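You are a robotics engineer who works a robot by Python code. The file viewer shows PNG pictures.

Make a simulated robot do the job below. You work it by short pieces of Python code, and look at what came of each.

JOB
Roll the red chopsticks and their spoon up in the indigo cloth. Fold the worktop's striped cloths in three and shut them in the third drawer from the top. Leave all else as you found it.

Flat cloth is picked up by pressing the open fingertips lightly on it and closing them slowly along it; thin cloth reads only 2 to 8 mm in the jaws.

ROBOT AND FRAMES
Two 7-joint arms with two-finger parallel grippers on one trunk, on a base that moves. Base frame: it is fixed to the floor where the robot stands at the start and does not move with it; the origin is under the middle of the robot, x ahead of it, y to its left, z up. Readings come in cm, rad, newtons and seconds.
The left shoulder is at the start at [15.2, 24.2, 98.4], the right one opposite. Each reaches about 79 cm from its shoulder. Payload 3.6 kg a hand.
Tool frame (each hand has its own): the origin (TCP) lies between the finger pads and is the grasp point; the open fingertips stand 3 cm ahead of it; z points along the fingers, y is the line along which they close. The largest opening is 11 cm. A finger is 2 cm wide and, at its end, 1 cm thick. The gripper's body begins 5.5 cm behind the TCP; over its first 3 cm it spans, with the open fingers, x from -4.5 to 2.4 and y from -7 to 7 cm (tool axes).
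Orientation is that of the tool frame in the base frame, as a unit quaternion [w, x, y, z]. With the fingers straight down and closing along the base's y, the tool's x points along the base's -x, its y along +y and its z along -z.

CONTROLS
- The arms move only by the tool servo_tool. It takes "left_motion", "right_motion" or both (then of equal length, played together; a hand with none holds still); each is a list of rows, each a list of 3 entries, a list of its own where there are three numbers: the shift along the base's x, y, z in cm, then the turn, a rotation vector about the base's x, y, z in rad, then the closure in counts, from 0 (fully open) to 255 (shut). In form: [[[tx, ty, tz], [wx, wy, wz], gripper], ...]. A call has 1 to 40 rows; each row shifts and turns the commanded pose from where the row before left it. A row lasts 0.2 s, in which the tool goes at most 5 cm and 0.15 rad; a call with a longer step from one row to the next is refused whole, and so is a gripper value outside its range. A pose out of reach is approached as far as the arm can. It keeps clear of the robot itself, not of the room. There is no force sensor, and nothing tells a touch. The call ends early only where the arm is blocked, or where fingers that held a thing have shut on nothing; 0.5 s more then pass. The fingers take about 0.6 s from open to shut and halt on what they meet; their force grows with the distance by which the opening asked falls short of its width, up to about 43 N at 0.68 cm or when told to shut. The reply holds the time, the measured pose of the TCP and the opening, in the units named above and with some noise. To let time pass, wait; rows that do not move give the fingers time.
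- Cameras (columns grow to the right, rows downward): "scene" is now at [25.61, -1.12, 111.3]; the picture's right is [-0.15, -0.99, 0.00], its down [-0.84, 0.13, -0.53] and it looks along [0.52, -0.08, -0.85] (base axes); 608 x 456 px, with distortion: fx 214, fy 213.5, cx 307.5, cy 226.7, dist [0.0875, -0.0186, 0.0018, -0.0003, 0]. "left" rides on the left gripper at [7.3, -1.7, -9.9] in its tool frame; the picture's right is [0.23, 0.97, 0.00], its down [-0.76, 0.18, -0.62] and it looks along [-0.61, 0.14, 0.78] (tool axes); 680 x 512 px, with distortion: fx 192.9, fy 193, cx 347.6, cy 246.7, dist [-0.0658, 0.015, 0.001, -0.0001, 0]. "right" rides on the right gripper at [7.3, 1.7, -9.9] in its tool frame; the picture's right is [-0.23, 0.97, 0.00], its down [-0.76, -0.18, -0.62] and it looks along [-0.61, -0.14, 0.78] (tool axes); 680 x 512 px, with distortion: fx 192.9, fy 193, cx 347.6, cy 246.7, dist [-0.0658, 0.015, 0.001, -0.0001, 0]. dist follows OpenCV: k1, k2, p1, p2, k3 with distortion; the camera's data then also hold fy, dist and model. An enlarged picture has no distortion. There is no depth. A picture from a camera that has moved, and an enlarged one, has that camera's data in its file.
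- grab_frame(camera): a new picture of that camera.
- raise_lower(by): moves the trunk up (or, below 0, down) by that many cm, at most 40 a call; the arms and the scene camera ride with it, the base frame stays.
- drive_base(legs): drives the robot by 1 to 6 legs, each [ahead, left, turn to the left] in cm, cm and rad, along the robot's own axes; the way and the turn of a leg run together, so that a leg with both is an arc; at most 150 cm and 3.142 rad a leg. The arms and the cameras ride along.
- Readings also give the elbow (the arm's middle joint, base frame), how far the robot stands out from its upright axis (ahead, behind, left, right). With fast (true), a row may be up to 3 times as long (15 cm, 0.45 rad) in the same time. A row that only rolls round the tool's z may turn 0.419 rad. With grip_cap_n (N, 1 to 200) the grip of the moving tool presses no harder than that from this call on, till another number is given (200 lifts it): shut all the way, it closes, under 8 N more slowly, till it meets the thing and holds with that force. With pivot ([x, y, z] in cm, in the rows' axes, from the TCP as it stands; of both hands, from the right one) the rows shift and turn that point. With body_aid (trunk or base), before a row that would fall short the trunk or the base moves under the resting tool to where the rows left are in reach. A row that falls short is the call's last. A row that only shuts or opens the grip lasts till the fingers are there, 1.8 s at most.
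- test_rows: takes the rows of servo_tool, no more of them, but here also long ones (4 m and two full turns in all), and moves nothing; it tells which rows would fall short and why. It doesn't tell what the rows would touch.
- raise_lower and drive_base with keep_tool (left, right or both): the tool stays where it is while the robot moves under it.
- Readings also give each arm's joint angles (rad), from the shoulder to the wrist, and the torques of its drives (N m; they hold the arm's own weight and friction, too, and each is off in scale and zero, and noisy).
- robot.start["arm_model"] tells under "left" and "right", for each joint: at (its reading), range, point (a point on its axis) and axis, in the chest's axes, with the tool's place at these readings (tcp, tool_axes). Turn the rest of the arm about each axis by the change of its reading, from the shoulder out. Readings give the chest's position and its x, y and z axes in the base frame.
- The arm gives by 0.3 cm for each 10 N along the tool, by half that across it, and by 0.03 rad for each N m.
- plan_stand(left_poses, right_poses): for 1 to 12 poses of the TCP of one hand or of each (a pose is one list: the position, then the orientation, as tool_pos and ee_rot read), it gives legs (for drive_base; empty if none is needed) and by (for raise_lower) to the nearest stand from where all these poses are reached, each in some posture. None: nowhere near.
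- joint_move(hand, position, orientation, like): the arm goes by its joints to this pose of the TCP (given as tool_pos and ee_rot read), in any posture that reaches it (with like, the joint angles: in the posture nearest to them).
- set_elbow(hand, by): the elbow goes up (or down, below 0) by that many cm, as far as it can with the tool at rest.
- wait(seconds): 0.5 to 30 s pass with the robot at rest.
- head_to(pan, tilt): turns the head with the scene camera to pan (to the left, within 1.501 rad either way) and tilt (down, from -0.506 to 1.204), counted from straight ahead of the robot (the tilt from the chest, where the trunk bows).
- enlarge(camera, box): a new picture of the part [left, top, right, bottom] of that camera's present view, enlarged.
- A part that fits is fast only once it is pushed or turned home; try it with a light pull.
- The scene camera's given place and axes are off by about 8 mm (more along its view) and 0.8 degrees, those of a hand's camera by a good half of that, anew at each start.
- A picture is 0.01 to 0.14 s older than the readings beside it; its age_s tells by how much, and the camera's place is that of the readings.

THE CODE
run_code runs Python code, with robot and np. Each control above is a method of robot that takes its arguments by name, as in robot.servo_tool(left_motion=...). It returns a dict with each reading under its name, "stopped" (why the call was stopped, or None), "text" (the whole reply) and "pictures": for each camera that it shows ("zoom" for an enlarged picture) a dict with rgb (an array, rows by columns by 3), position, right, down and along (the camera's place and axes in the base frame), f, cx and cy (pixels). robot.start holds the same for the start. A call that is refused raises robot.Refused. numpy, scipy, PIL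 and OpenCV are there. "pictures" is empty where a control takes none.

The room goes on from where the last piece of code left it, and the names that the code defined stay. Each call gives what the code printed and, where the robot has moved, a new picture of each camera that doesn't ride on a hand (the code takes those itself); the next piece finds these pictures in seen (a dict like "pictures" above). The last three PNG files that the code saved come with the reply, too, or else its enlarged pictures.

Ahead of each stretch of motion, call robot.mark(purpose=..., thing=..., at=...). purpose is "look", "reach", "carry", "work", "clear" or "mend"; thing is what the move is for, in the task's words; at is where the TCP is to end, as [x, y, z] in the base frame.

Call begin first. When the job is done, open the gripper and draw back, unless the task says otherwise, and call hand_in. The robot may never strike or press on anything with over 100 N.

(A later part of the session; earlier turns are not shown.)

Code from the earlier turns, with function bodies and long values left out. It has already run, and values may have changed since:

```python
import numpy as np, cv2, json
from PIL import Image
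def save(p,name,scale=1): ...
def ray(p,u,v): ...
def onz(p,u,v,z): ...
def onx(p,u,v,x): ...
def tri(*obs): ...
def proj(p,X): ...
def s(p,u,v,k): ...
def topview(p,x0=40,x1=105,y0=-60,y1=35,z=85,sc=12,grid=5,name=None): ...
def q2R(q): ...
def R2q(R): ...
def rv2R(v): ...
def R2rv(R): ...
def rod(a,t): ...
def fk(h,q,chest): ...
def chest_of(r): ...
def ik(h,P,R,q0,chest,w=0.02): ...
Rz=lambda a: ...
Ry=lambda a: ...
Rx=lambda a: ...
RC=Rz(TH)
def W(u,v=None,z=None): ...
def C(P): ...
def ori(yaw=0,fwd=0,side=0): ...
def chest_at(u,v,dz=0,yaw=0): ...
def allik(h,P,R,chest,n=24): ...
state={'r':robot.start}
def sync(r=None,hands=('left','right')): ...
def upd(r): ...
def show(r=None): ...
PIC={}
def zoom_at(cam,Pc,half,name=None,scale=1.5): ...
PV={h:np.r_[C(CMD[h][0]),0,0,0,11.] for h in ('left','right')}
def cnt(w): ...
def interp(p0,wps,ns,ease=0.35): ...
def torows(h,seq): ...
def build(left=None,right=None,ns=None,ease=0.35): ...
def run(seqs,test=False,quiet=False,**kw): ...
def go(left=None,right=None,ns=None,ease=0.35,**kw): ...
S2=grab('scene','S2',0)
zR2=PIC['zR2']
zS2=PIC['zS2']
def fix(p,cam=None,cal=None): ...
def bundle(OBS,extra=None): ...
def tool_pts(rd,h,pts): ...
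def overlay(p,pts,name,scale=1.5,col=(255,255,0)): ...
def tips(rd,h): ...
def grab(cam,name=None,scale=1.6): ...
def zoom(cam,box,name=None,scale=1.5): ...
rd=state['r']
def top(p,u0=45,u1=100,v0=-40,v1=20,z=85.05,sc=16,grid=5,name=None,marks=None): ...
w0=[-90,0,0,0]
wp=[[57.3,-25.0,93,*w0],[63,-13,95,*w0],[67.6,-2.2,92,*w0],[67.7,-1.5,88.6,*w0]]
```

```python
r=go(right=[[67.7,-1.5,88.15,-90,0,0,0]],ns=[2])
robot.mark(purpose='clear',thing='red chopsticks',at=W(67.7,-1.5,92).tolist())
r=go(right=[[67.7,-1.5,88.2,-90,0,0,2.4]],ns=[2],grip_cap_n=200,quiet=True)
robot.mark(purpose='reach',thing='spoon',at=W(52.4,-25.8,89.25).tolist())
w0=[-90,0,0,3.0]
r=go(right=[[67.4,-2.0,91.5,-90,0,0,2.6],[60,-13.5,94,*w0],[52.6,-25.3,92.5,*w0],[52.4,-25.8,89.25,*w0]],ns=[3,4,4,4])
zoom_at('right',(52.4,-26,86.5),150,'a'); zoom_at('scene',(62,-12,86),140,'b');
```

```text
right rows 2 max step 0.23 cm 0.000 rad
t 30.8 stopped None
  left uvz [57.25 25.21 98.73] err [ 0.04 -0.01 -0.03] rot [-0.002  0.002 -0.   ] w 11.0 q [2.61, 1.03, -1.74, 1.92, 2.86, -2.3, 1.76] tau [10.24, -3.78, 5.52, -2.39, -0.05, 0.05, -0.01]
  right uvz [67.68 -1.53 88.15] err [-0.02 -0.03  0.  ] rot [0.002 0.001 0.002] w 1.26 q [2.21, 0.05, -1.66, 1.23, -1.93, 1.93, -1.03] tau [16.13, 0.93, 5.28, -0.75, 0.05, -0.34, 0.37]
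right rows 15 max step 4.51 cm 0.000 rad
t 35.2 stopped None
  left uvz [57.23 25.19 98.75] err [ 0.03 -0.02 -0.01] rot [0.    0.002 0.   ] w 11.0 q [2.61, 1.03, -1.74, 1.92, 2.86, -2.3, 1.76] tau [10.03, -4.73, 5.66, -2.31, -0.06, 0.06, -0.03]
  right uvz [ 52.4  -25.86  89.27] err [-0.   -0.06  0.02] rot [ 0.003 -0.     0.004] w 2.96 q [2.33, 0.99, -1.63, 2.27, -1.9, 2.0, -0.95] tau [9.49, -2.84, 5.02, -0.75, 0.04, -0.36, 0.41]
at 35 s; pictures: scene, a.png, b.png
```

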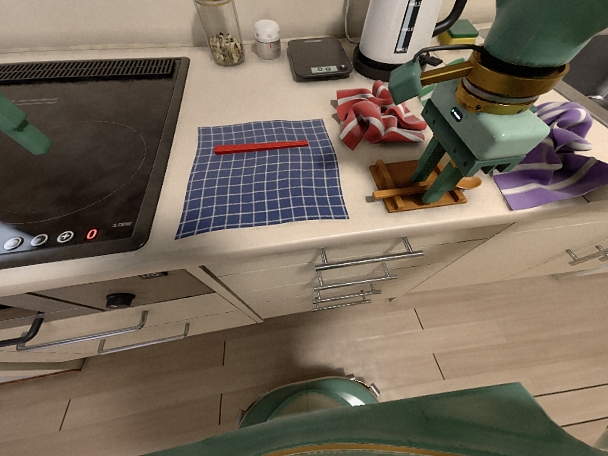

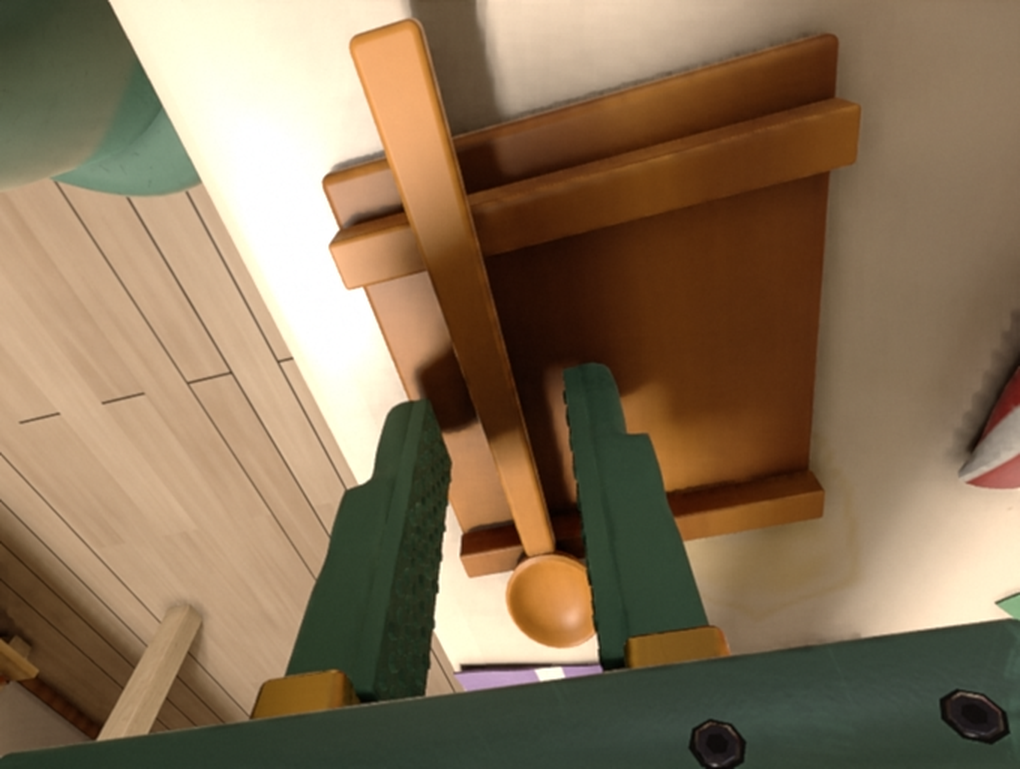

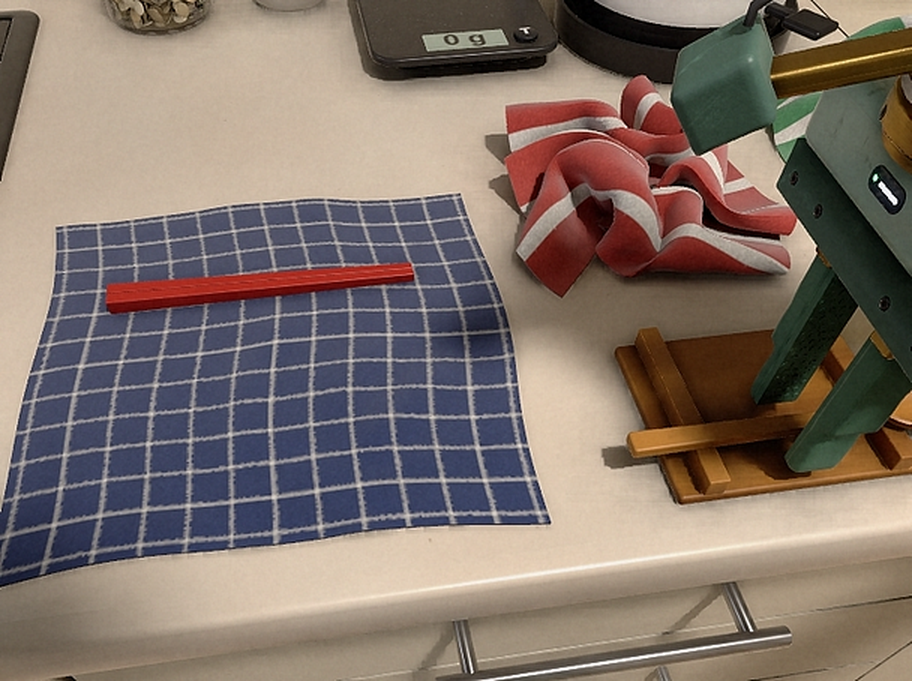

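```python
r=go(right=[[52.4,-25.8,89.25,-90,0,0,0]],ns=[1],grip_cap_n=15)
assert r['right_gripper_width']>0.6
w0=[-90,0,0,0]
robot.mark(purpose='carry',thing='spoon',at=W(67.7,-1.6,89.0).tolist())
r=go(right=[[52.7,-25.2,92.5,*w0],[60.5,-13,94.5,*w0],[67.5,-2.2,92.3,*w0],[67.7,-1.6,89.4,*w0]],ns=[3,4,4,4])
zoom_at('right',(67.7,-1.5,85.5),150,'a'); zoom_at('scene',(67.7,-2,86),70,'b');
```

```text
right rows 1 max step 0.00 cm 0.000 rad
t 36.9 stopped None
  left uvz [57.21 25.2  98.76] err [ 0.01 -0.01  0.  ] rot [0.    0.002 0.   ] w 11.0 q [2.61, 1.03, -1.74, 1.92, 2.86, -2.3, 1.76] tau [9.75, -4.24, 5.65, -2.26, -0.07, 0.08, -0.01]
  right uvz [ 52.39 -25.87  89.3 ] err [-0.01 -0.07  0.05] rot [0.005 0.004 0.004] w 0.84 q [2.33, 0.99, -1.63, 2.26, -1.9, 2.0, -0.96] tau [9.07, -2.62, 4.45, -1.13, 0.03, -0.41, 0.33]
right rows 15 max step 4.66 cm 0.000 rad
t 40.4 stopped None
  left uvz [57.24 25.21 98.74] err [ 0.03 -0.   -0.02] rot [-0.002  0.002 -0.   ] w 11.0 q [2.61, 1.03, -1.74, 1.92, 2.86, -2.3, 1.76] tau [10.2, -4.01, 5.73, -2.21, -0.08, 0.09, 0.01]
  right uvz [67.72 -1.61 89.38] err [ 0.02 -0.01 -0.02] rot [-0.003  0.     0.004] w 0.84 q [2.24, 0.05, -1.67, 1.22, -1.9, 1.94, -1.05] tau [16.06, 0.79, 5.11, -1.07, 0.11, -0.24, 0.32]
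at 40 s; pictures: scene, a.png, b.png
```

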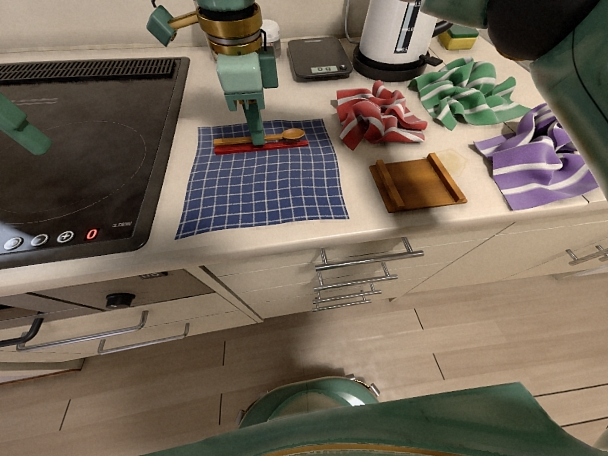

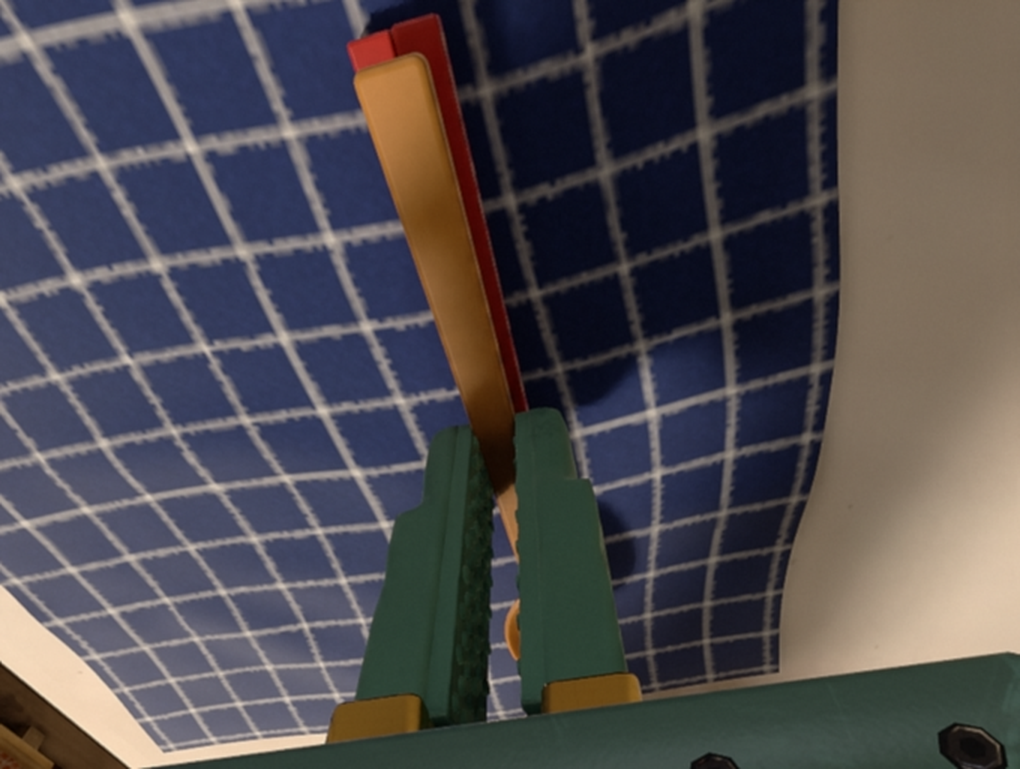

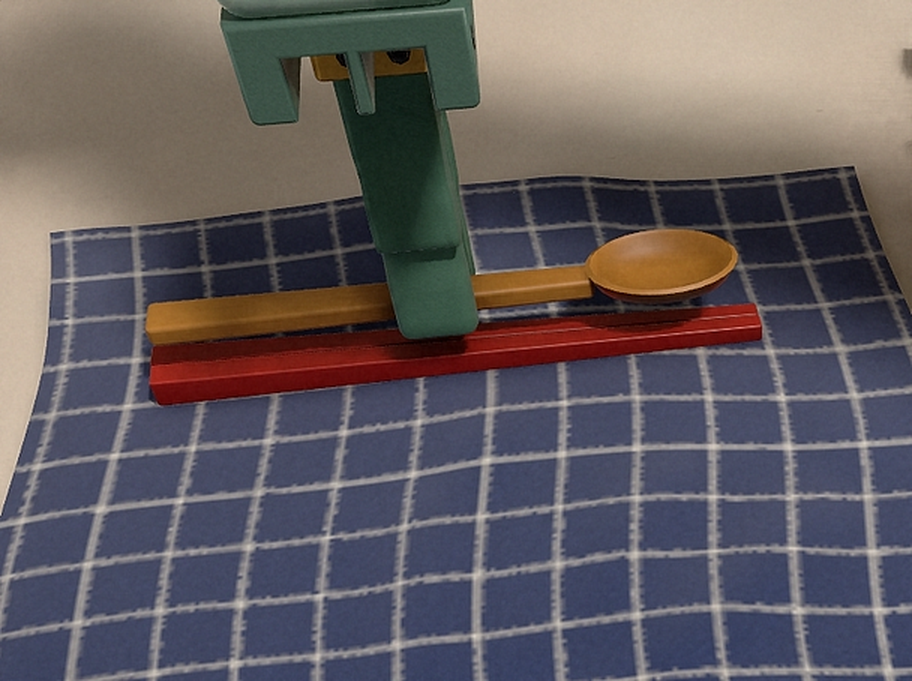

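```python
r=go(right=[[67.7,-1.6,88.85,-90,0,0,0]],ns=[2],quiet=True)
robot.mark(purpose='clear',thing='spoon',at=W(67.7,-1.6,92).tolist())
r=go(right=[[67.7,-1.6,88.9,-90,0,0,2.8]],ns=[2],ease=1,grip_cap_n=200,quiet=True)
Lw=[[60,22,98,-18,0,0,9],[70,10.5,94,-72,0,0,4],[73.35,7.5,89,-90,0,0,2.8]]
Rw=[[68,-2.2,92,-90,0,0,2.8],[71.8,-9.8,92.5,-90,0,0,2.8],[73.0,-11.5,89,-90,0,0,2.8]]
rt=go(left=Lw,right=Rw,ns=[4,8,4],test=True)
if 'every row is in reach' in rt['text']:
    robot.mark(purpose='reach',thing='indigo cloth, far edge',at=W(73.0,-11.5,88).tolist())
    r=go(left=Lw,right=Rw,ns=[4,8,4])
    zoom_at('right',(73,-11.5,85.2),120,'a'); zoom_at('left',(73.3,7.5,85.2),120,'b'); zoom_at('scene',(70,-2,88),85,'c');
```

```text
left rows 16 max step 2.23 cm 0.130 rad
right rows 16 max step 1.37 cm 0.000 rad
every row is in reach
left rows 16 max step 2.23 cm 0.130 rad
right rows 16 max step 1.37 cm 0.000 rad
t 46.4 stopped None
  left uvz [73.33  7.52 89.05] err [-0.02  0.02  0.05] rot [-0.001  0.002 -0.001] w 2.7 q [1.93, 0.31, -1.19, 1.23, 2.38, -2.47, 0.29] tau [17.15, 0.62, 5.43, 0.75, 0.04, -0.04, -0.03]
  right uvz [ 72.98 -11.58  89.  ] err [-0.02 -0.08  0.  ] rot [-0.004  0.002  0.004] w 2.84 q [2.25, 0.23, -1.75, 1.18, -1.89, 1.93, -1.29] tau [17.34, -0.09, 5.05, -0.9, 0.08, -0.27, 0.36]
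at 46 s; pictures: scene, a.png, b.png, c.png
```

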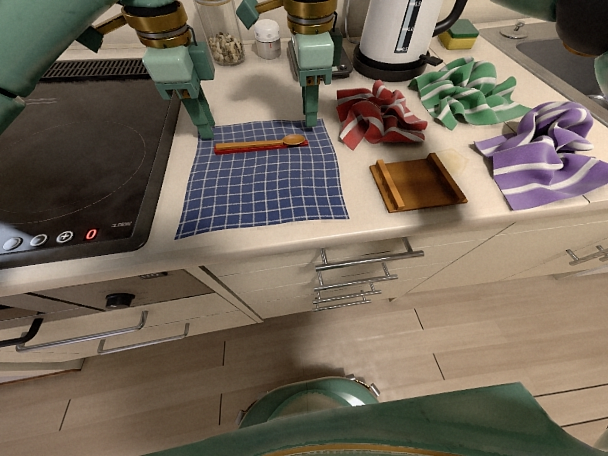

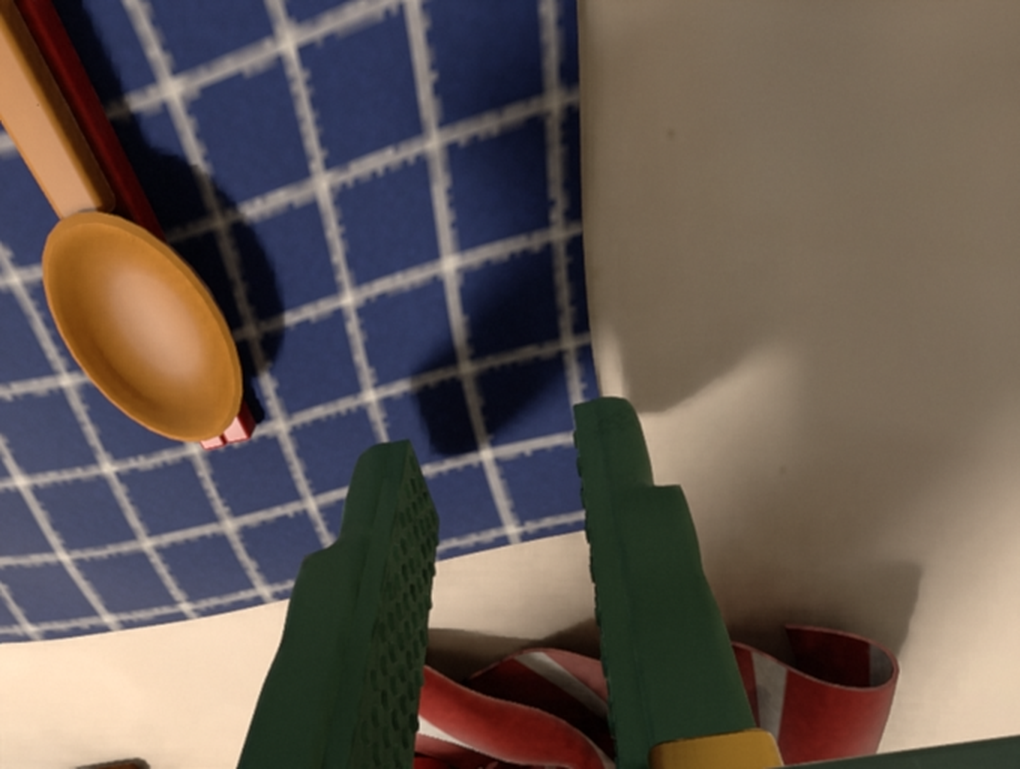

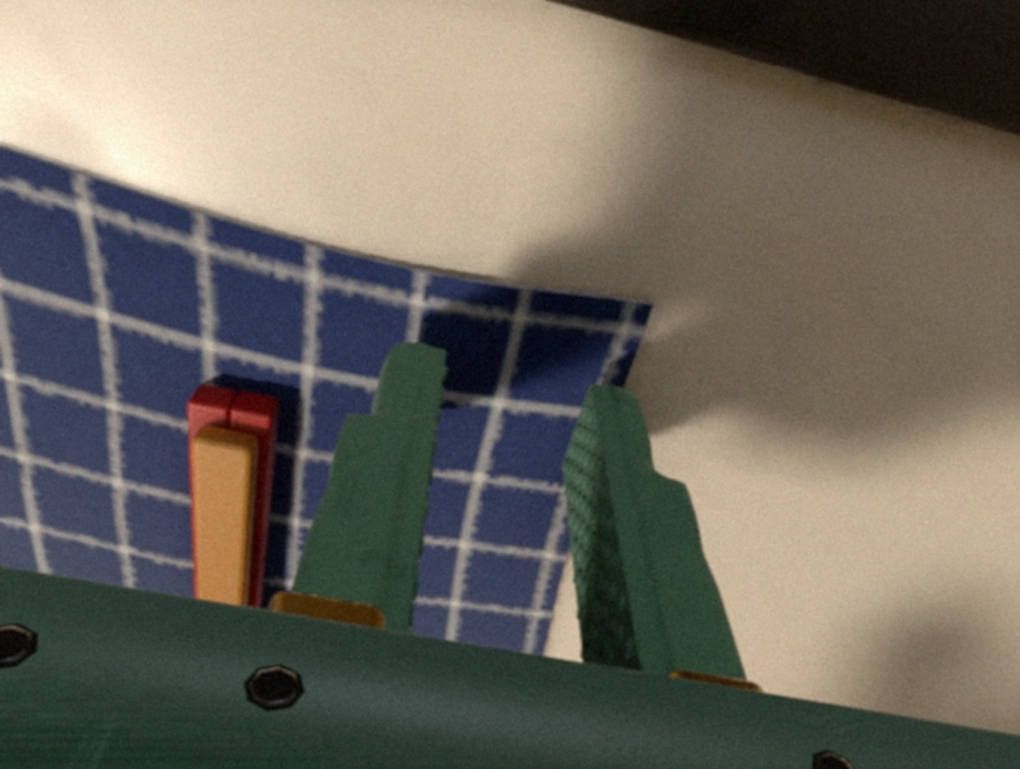

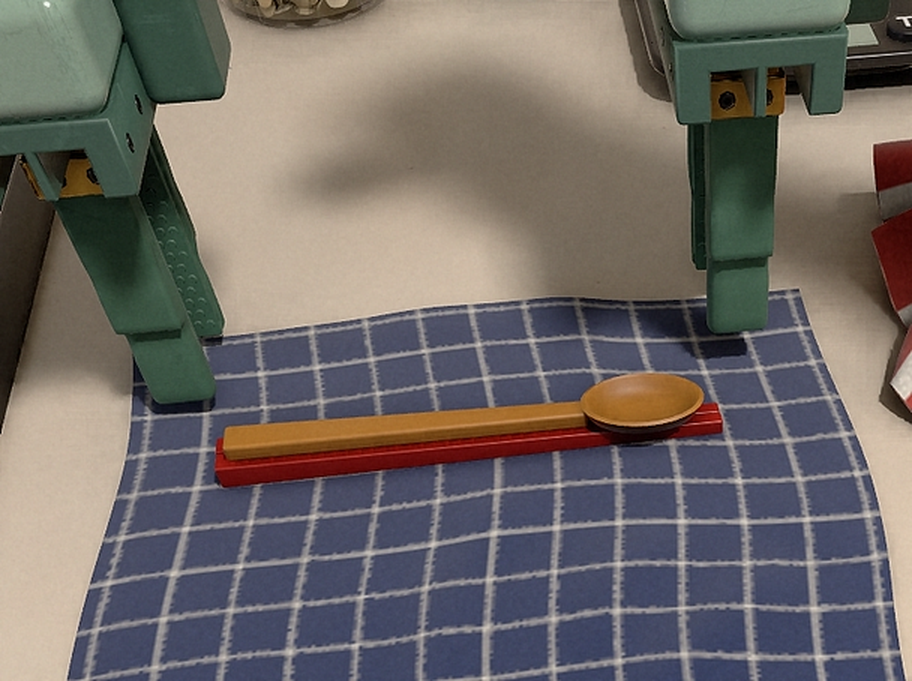

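```python
def jac(h,r):
    P,R,pts,axs=fk(h,r[h+'_joint angles'],chest_of(r)); tip=P+R[:,2]*3
    return np.array([np.cross(a,(tip-p)/100) for a,p in zip(axs,pts)])
def fz(h,r,r0):
    J=jac(h,r)[:4]; dt=(np.array(r[h+'_joint torques'])-np.array(r0[h+'_joint torques']))[:4]
    return float(-(J[:,2]@dt)/(J[:,2]@J[:,2]))
robot.mark(purpose='reach',thing='indigo cloth, far edge',at=W(73.0,-11.5,87.9).tolist())
def at(h,**kw):
    p=PV[h].copy()
    for k_,v_ in kw.items():
        if k_.startswith('d'): p[['u','v','z','yaw','fwd','side','w'].index(k_[1:])]+=v_
        else: p[['u','v','z','yaw','fwd','side','w'].index(k_)]=v_
    return p
r0=go(left=[at('left',z=88.6)],right=[at('right',z=88.4)],ns=[1],quiet=True)
done={'left':False,'right':False}
for i in range(5):
    kw={h:[at(h,dz=-.2)] for h in done if not done[h]}
    if not kw: break
    r=go(**kw,ns=[1],quiet=True)
    for h in done:
        f_=fz(h,r,r0); e=r[h+'_tool_pos'][2]-PV[h][2]
        print(i,h,'z',PV[h][2].round(2),'err',round(e,2),'Fz',round(f_,1),r[h+'_joint torques'])
        if f_>3.0: done[h]=True
zoom_at('right',(73,-11.5,85.2),120,'a'); zoom_at('left',(73.3,7.5,85.2),120,'b'); zoom_at('scene',(70,-2,88),85,'c');
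```

```text
0 left z 88.4 err 0.07 Fz 3.0 [16.13, 0.66, 5.24, 1.04, -0.11, 0.08, 0.01]
0 right z 88.2 err -0.04 Fz -0.2 [17.27, -0.29, 5.11, -0.82, 0.08, -0.25, 0.37]
1 left z 88.4 err 0.07 Fz 3.1 [16.16, 0.49, 5.18, 0.75, 0.03, -0.03, 0.02]
1 right z 88.0 err 0.0 Fz 0.3 [17.05, -0.33, 4.95, -0.94, 0.1, -0.29, 0.32]
2 left z 88.4 err 0.07 Fz 3.3 [16.2, 0.23, 4.86, 0.69, 0.02, -0.05, -0.01]
2 right z 87.8 err 0.03 Fz 0.1 [17.05, 0.38, 5.17, -0.59, 0.05, -0.32, 0.39]
3 left z 88.4 err 0.07 Fz 3.9 [15.71, 0.31, 5.0, 0.66, -0.11, 0.0, -0.06]
3 right z 87.6 err 0.02 Fz 1.7 [16.44, -0.41, 4.33, -0.88, 0.03, -0.34, 0.33]
4 left z 88.4 err 0.08 Fz 2.9 [16.22, 0.21, 5.35, 0.45, -0.08, -0.06, -0.07]
4 right z 87.4 err 0.21 Fz 6.4 [13.96, -0.32, 3.24, -0.63, -0.09, -0.43, 0.32]
at 50 s; pictures: scene, a.png, b.png, c.png
```

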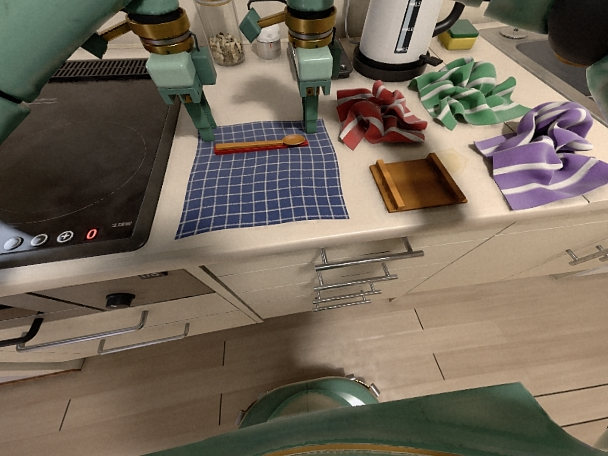

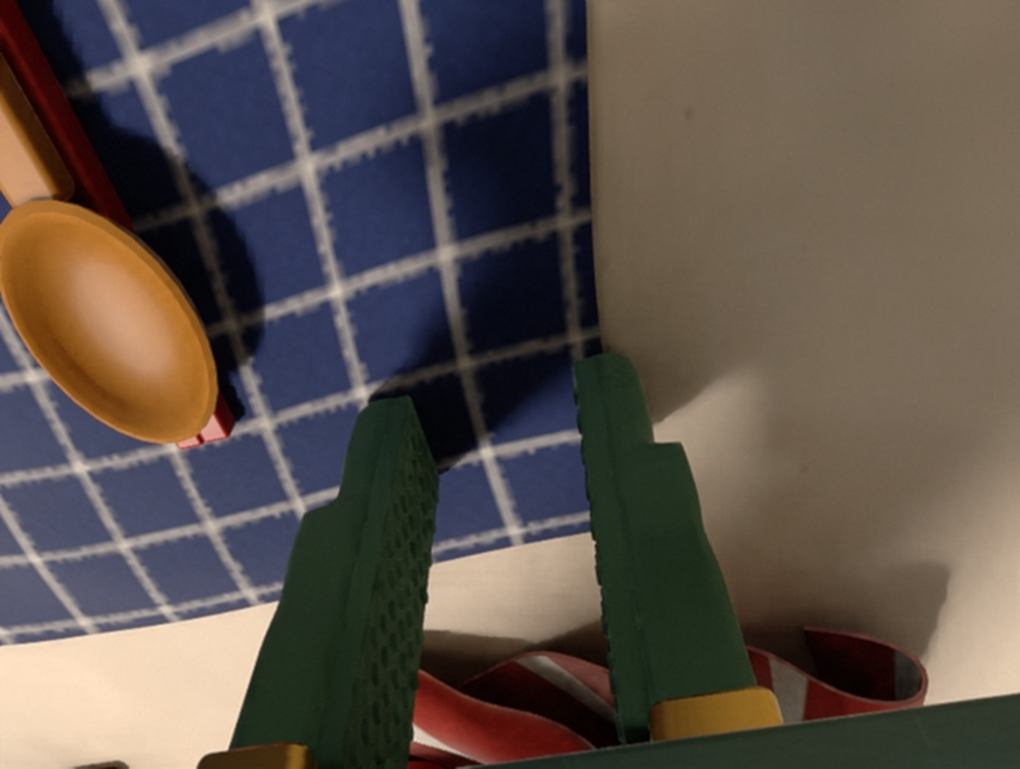

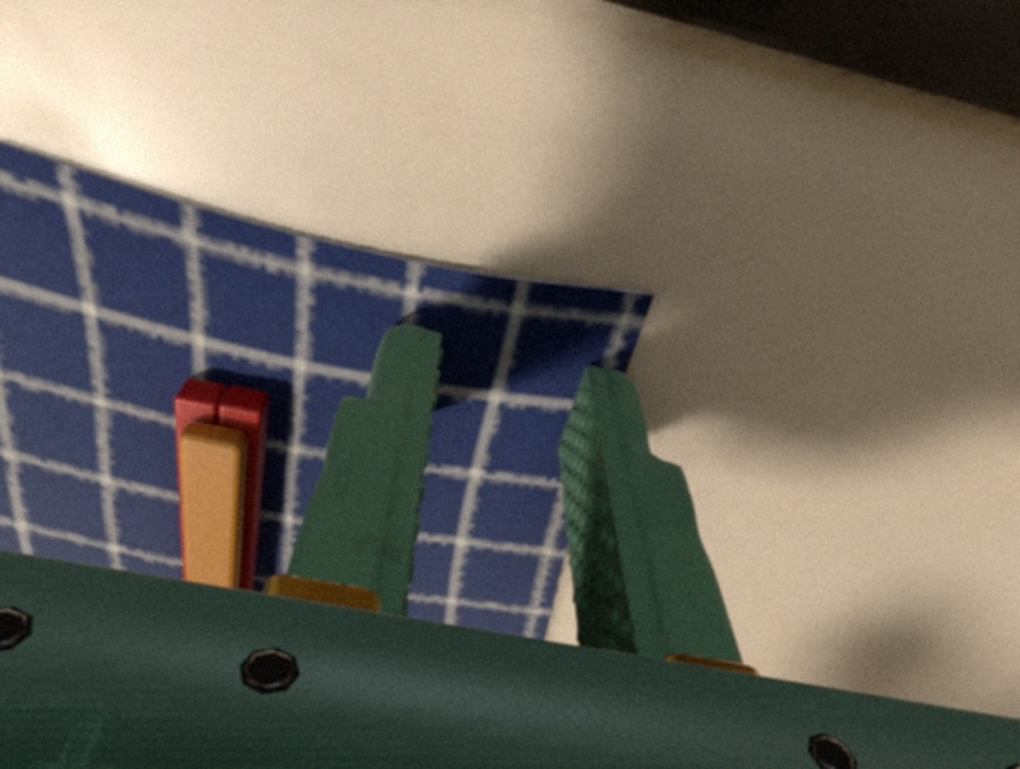

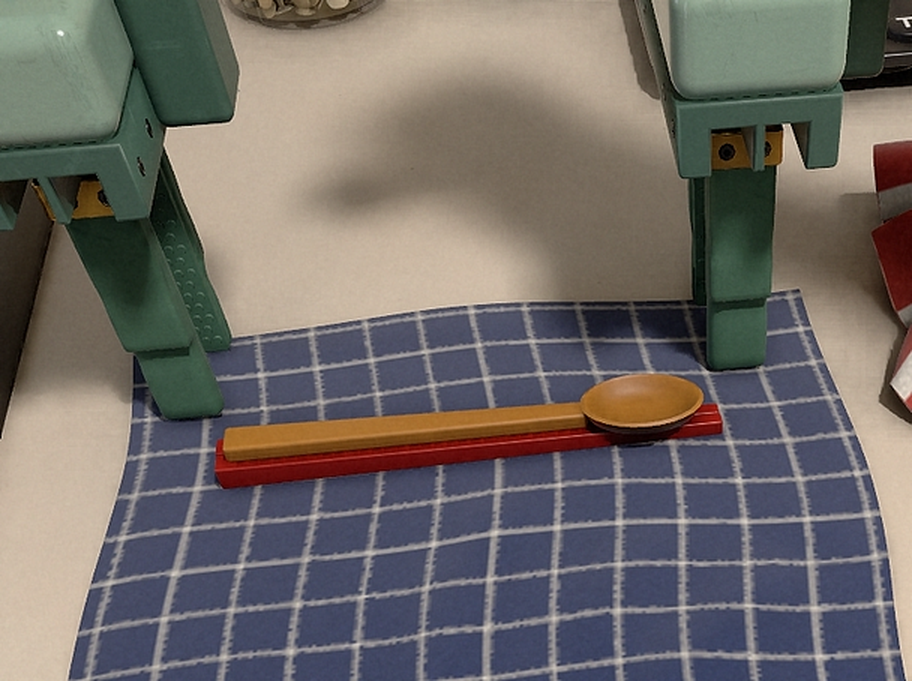

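```python
ZC={'left':88.47,'right':87.62}
robot.mark(purpose='work',thing='indigo cloth, pinch far edge',at=W(71.8,-11.5,87.5).tolist())
def pinch(shift,n=7,zs=None):
    seqs={}
    for h,sh in shift.items():
        a=PV[h].copy()
        if zs and h in zs: a[2]=zs[h]
        b=a.copy(); b[:2]+=sh; b[6]=0
        seqs[h]=np.array([a+(b-a)*t for t in np.r_[np.arange(1,n+1)/n,1]])
    return run(seqs)
r=pinch({'left':[-1.2,0],'right':[-1.2,0]},zs={'left':88.27})
zoom_at('right',(72,-11.5,85.2),120,'a'); zoom_at('left',(72.3,7.5,85.2),120,'b'); zoom_at('scene',(70,-2,88),85,'c');
```

```text
left rows 8 max step 0.22 cm 0.000 rad
right rows 8 max step 0.17 cm 0.000 rad
t 52.1 stopped None
  left uvz [72.06  7.42 88.48] err [-0.09 -0.08  0.21] rot [-0.001  0.002 -0.001] w 0.24 q [1.92, 0.34, -1.2, 1.31, 2.39, -2.45, 0.32] tau [14.5, 1.74, 4.4, 0.61, -0.16, -0.33, 0.03]
  right uvz [ 71.75 -11.51  87.63] err [-0.05 -0.01  0.23] rot [ 0.006 -0.    -0.001] w 0.22 q [2.22, 0.27, -1.74, 1.27, -1.9, 1.89, -1.21] tau [14.38, 0.83, 3.49, -0.15, 0.09, 0.05, 0.43]
at 52 s; pictures: scene, a.png, b.png, c.png
```

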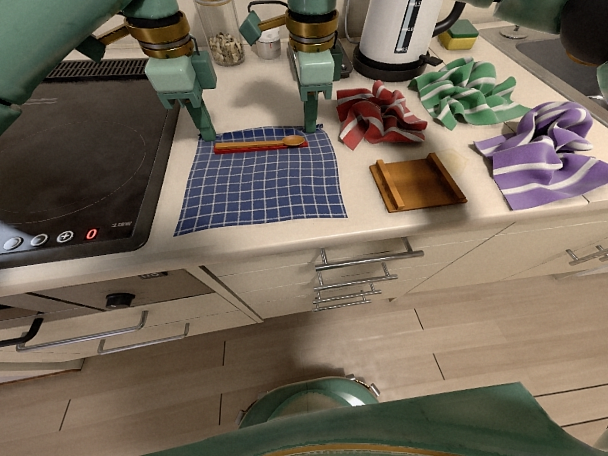

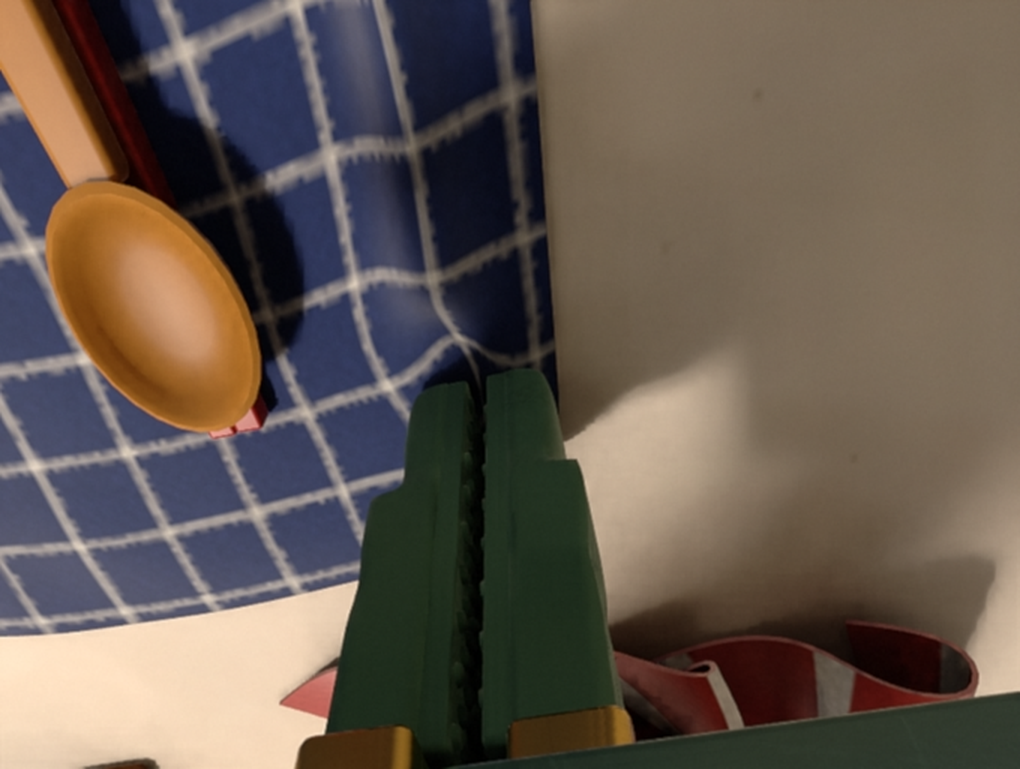

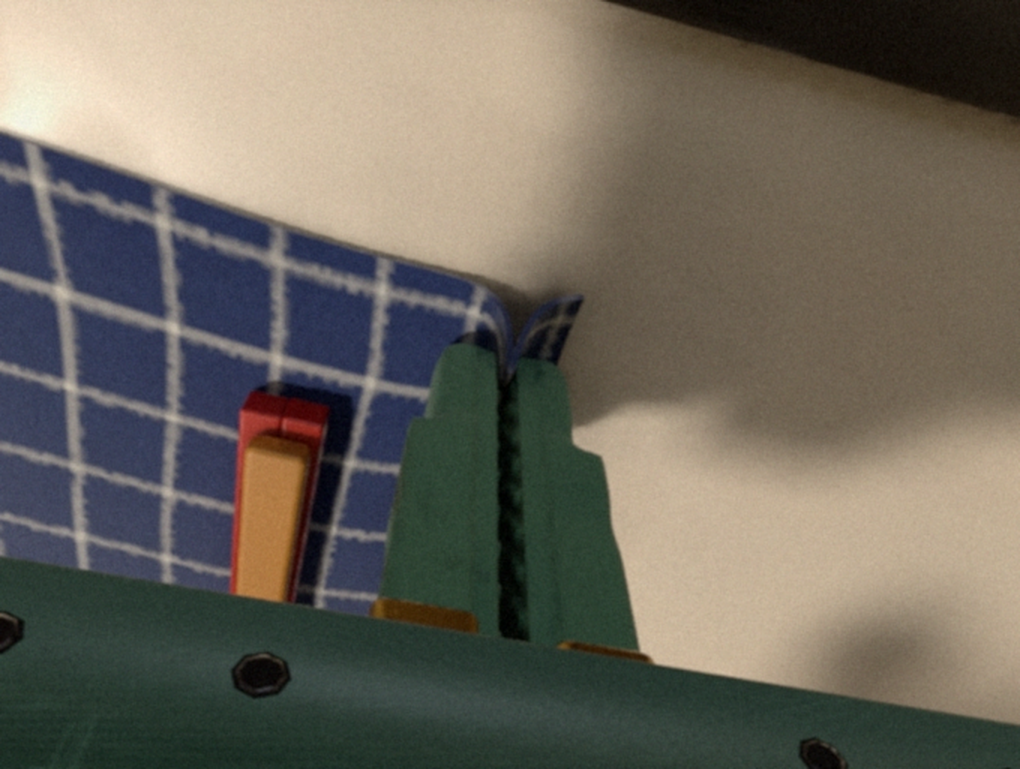

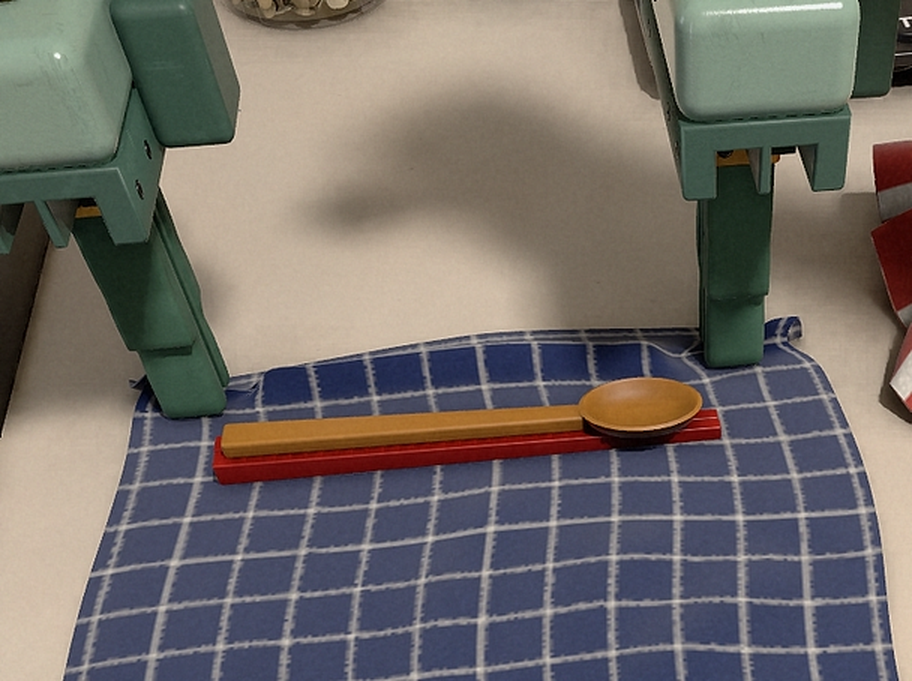

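```python
DZ={'left':0.40,'right':-0.45}   # told tip height minus true, from the touches
def tp(h,u,v,z,yaw,fwd=0,side=0,w=0):
    """pose vector from the fingertip centre (true height z)"""
    R=ori(yaw,fwd,side); P=np.array([u,v,z+DZ[h]])-3*C(R[:,2]); return np.r_[P,yaw,fwd,side,w]
def tipof(h):
    p=PV[h]; t=p[:3]+3*C(ori(*p[3:6])[:,2]); t[2]-=DZ[h]; return t
path=[(71.3,87.0,8),(69.2,88.1,28),(66.2,87.7,50)]
Lw=[tp('left',u+.2,7.55,z,-90,f) for u,z,f in path]; Rw=[tp('right',u,-11.55,z,-90,f) for u,z,f in path]
rt=go(left=Lw,right=Rw,ns=[3,4,4],test=True)
if 'every row is in reach' in rt['text']:
    robot.mark(purpose='work',thing='indigo cloth, fold flap over the chopsticks and spoon',at=W(Rw[-1][:3]).tolist())
    r=go(left=Lw,right=Rw,ns=[3,4,4])
    zoom_at('right',(67,-9,86.5),130,'a'); zoom_at('left',(67,7.5,86.5),130,'b'); zoom_at('scene',(67,-2,87),85,'c');
```

```text
left rows 11 max step 1.23 cm 0.116 rad
right rows 11 max step 1.23 cm 0.116 rad
every row is in reach
left rows 11 max step 1.23 cm 0.116 rad
right rows 11 max step 1.23 cm 0.116 rad
t 54.8 stopped None
  left uvz [64.02  7.48 90.03] err [-0.08 -0.07  0.  ] rot [-0.004 -0.002 -0.003] w 0.24 q [1.74, 0.59, -1.22, 2.33, 1.58, -2.36, 0.74] tau [11.82, 1.48, 5.65, -0.68, -0.86, -0.68, -0.06]
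  right uvz [ 63.84 -11.57  89.22] err [-0.06 -0.02  0.04] rot [ 0.005 -0.007  0.001] w 0.22 q [2.37, 0.46, -1.86, 2.26, -2.77, 1.78, -0.22] tau [11.74, 0.21, 4.25, -0.99, -0.56, 0.1, 0.44]
at 57 s; pictures: scene, a.png, b.png, c.png
```

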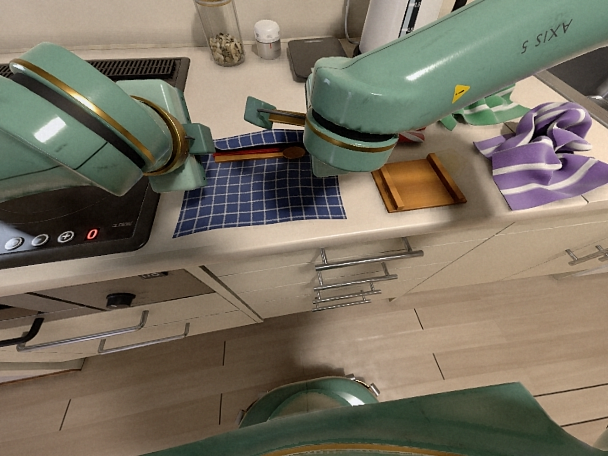

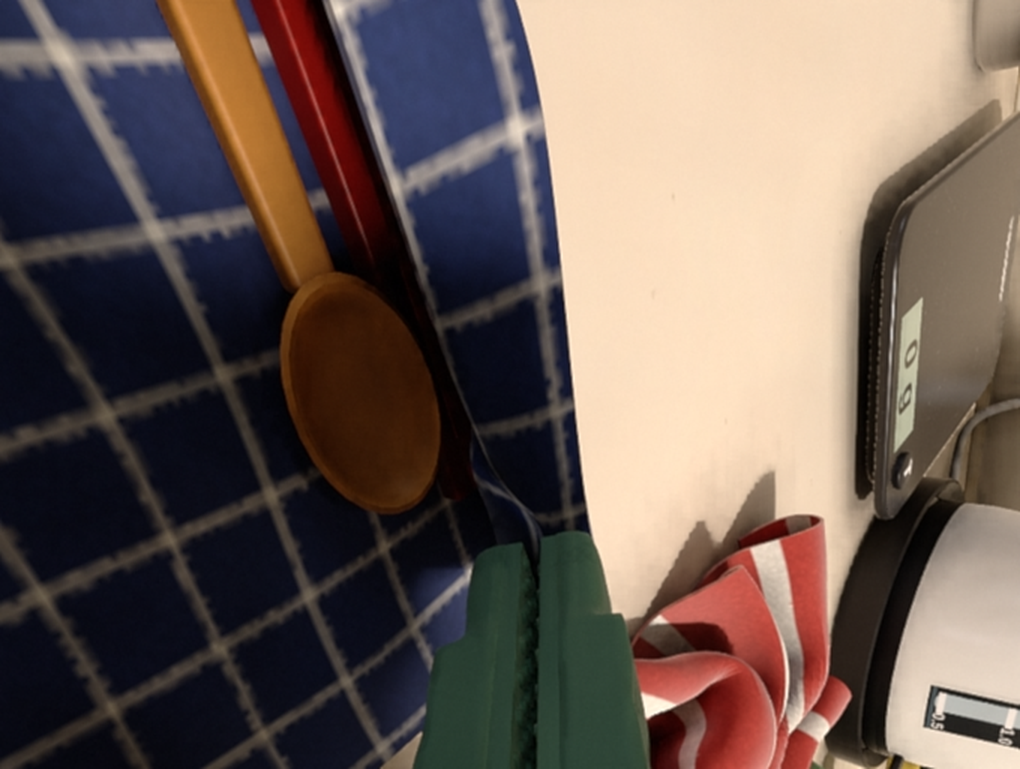

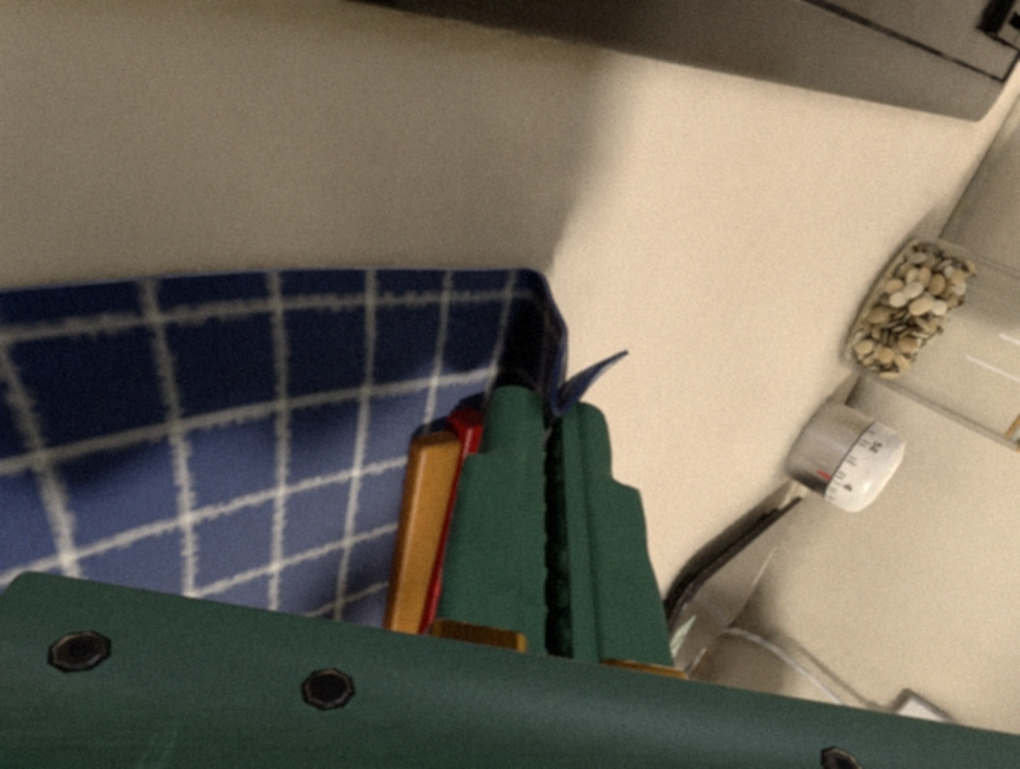

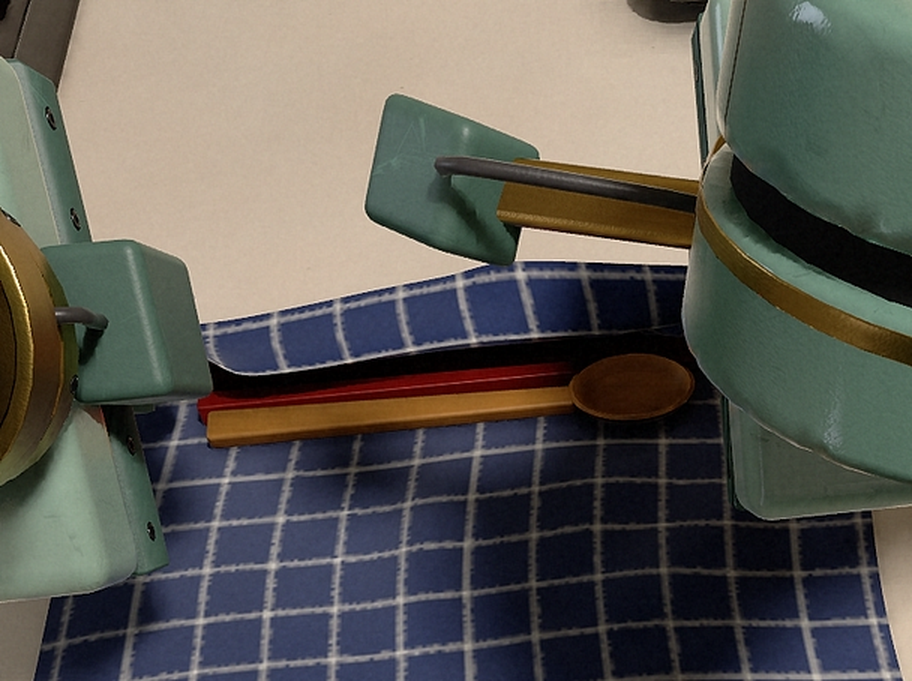

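```python
path=[(63.6,87.1,50)]
Lw=[tp('left',u+.1,7.6,z,-90,f) for u,z,f in path]; Rw=[tp('right',u,-11.6,z,-90,f) for u,z,f in path]
rt=go(left=Lw,right=Rw,ns=[4],test=True)
if 'every row is in reach' in rt['text']:
    robot.mark(purpose='work',thing='indigo cloth, fold flap over the chopsticks and spoon',at=W(Rw[-1][:3]).tolist())
    r=go(left=Lw,right=Rw,ns=[4])
    zoom_at('right',(65,-7,86.5),170,'a'); zoom_at('left',(65,7.5,86.5),130,'b'); zoom_at('scene',(65,-2,87),85,'c');
```

```text
left rows 4 max step 0.86 cm 0.000 rad
right rows 4 max step 0.83 cm 0.000 rad
every row is in reach
left rows 4 max step 0.86 cm 0.000 rad
right rows 4 max step 0.83 cm 0.000 rad
t 61.4 stopped None
  left uvz [61.33  7.54 89.44] err [-0.07 -0.06  0.01] rot [-0.003  0.001 -0.004] w 0.24 q [1.79, 0.6, -1.28, 2.42, 1.66, -2.43, 0.9] tau [11.21, 2.27, 5.39, -0.81, -0.85, -0.8, -0.08]
  right uvz [ 61.21 -11.65  88.6 ] err [-0.09 -0.05  0.02] rot [ 0.004 -0.004  0.004] w 0.22 q [2.47, 0.41, -1.95, 2.35, -2.72, 1.75, -0.07] tau [11.01, 0.48, 3.28, -1.34, -0.19, 0.27, 0.43]
at 62 s; pictures: scene, a.png, b.png, c.png
```

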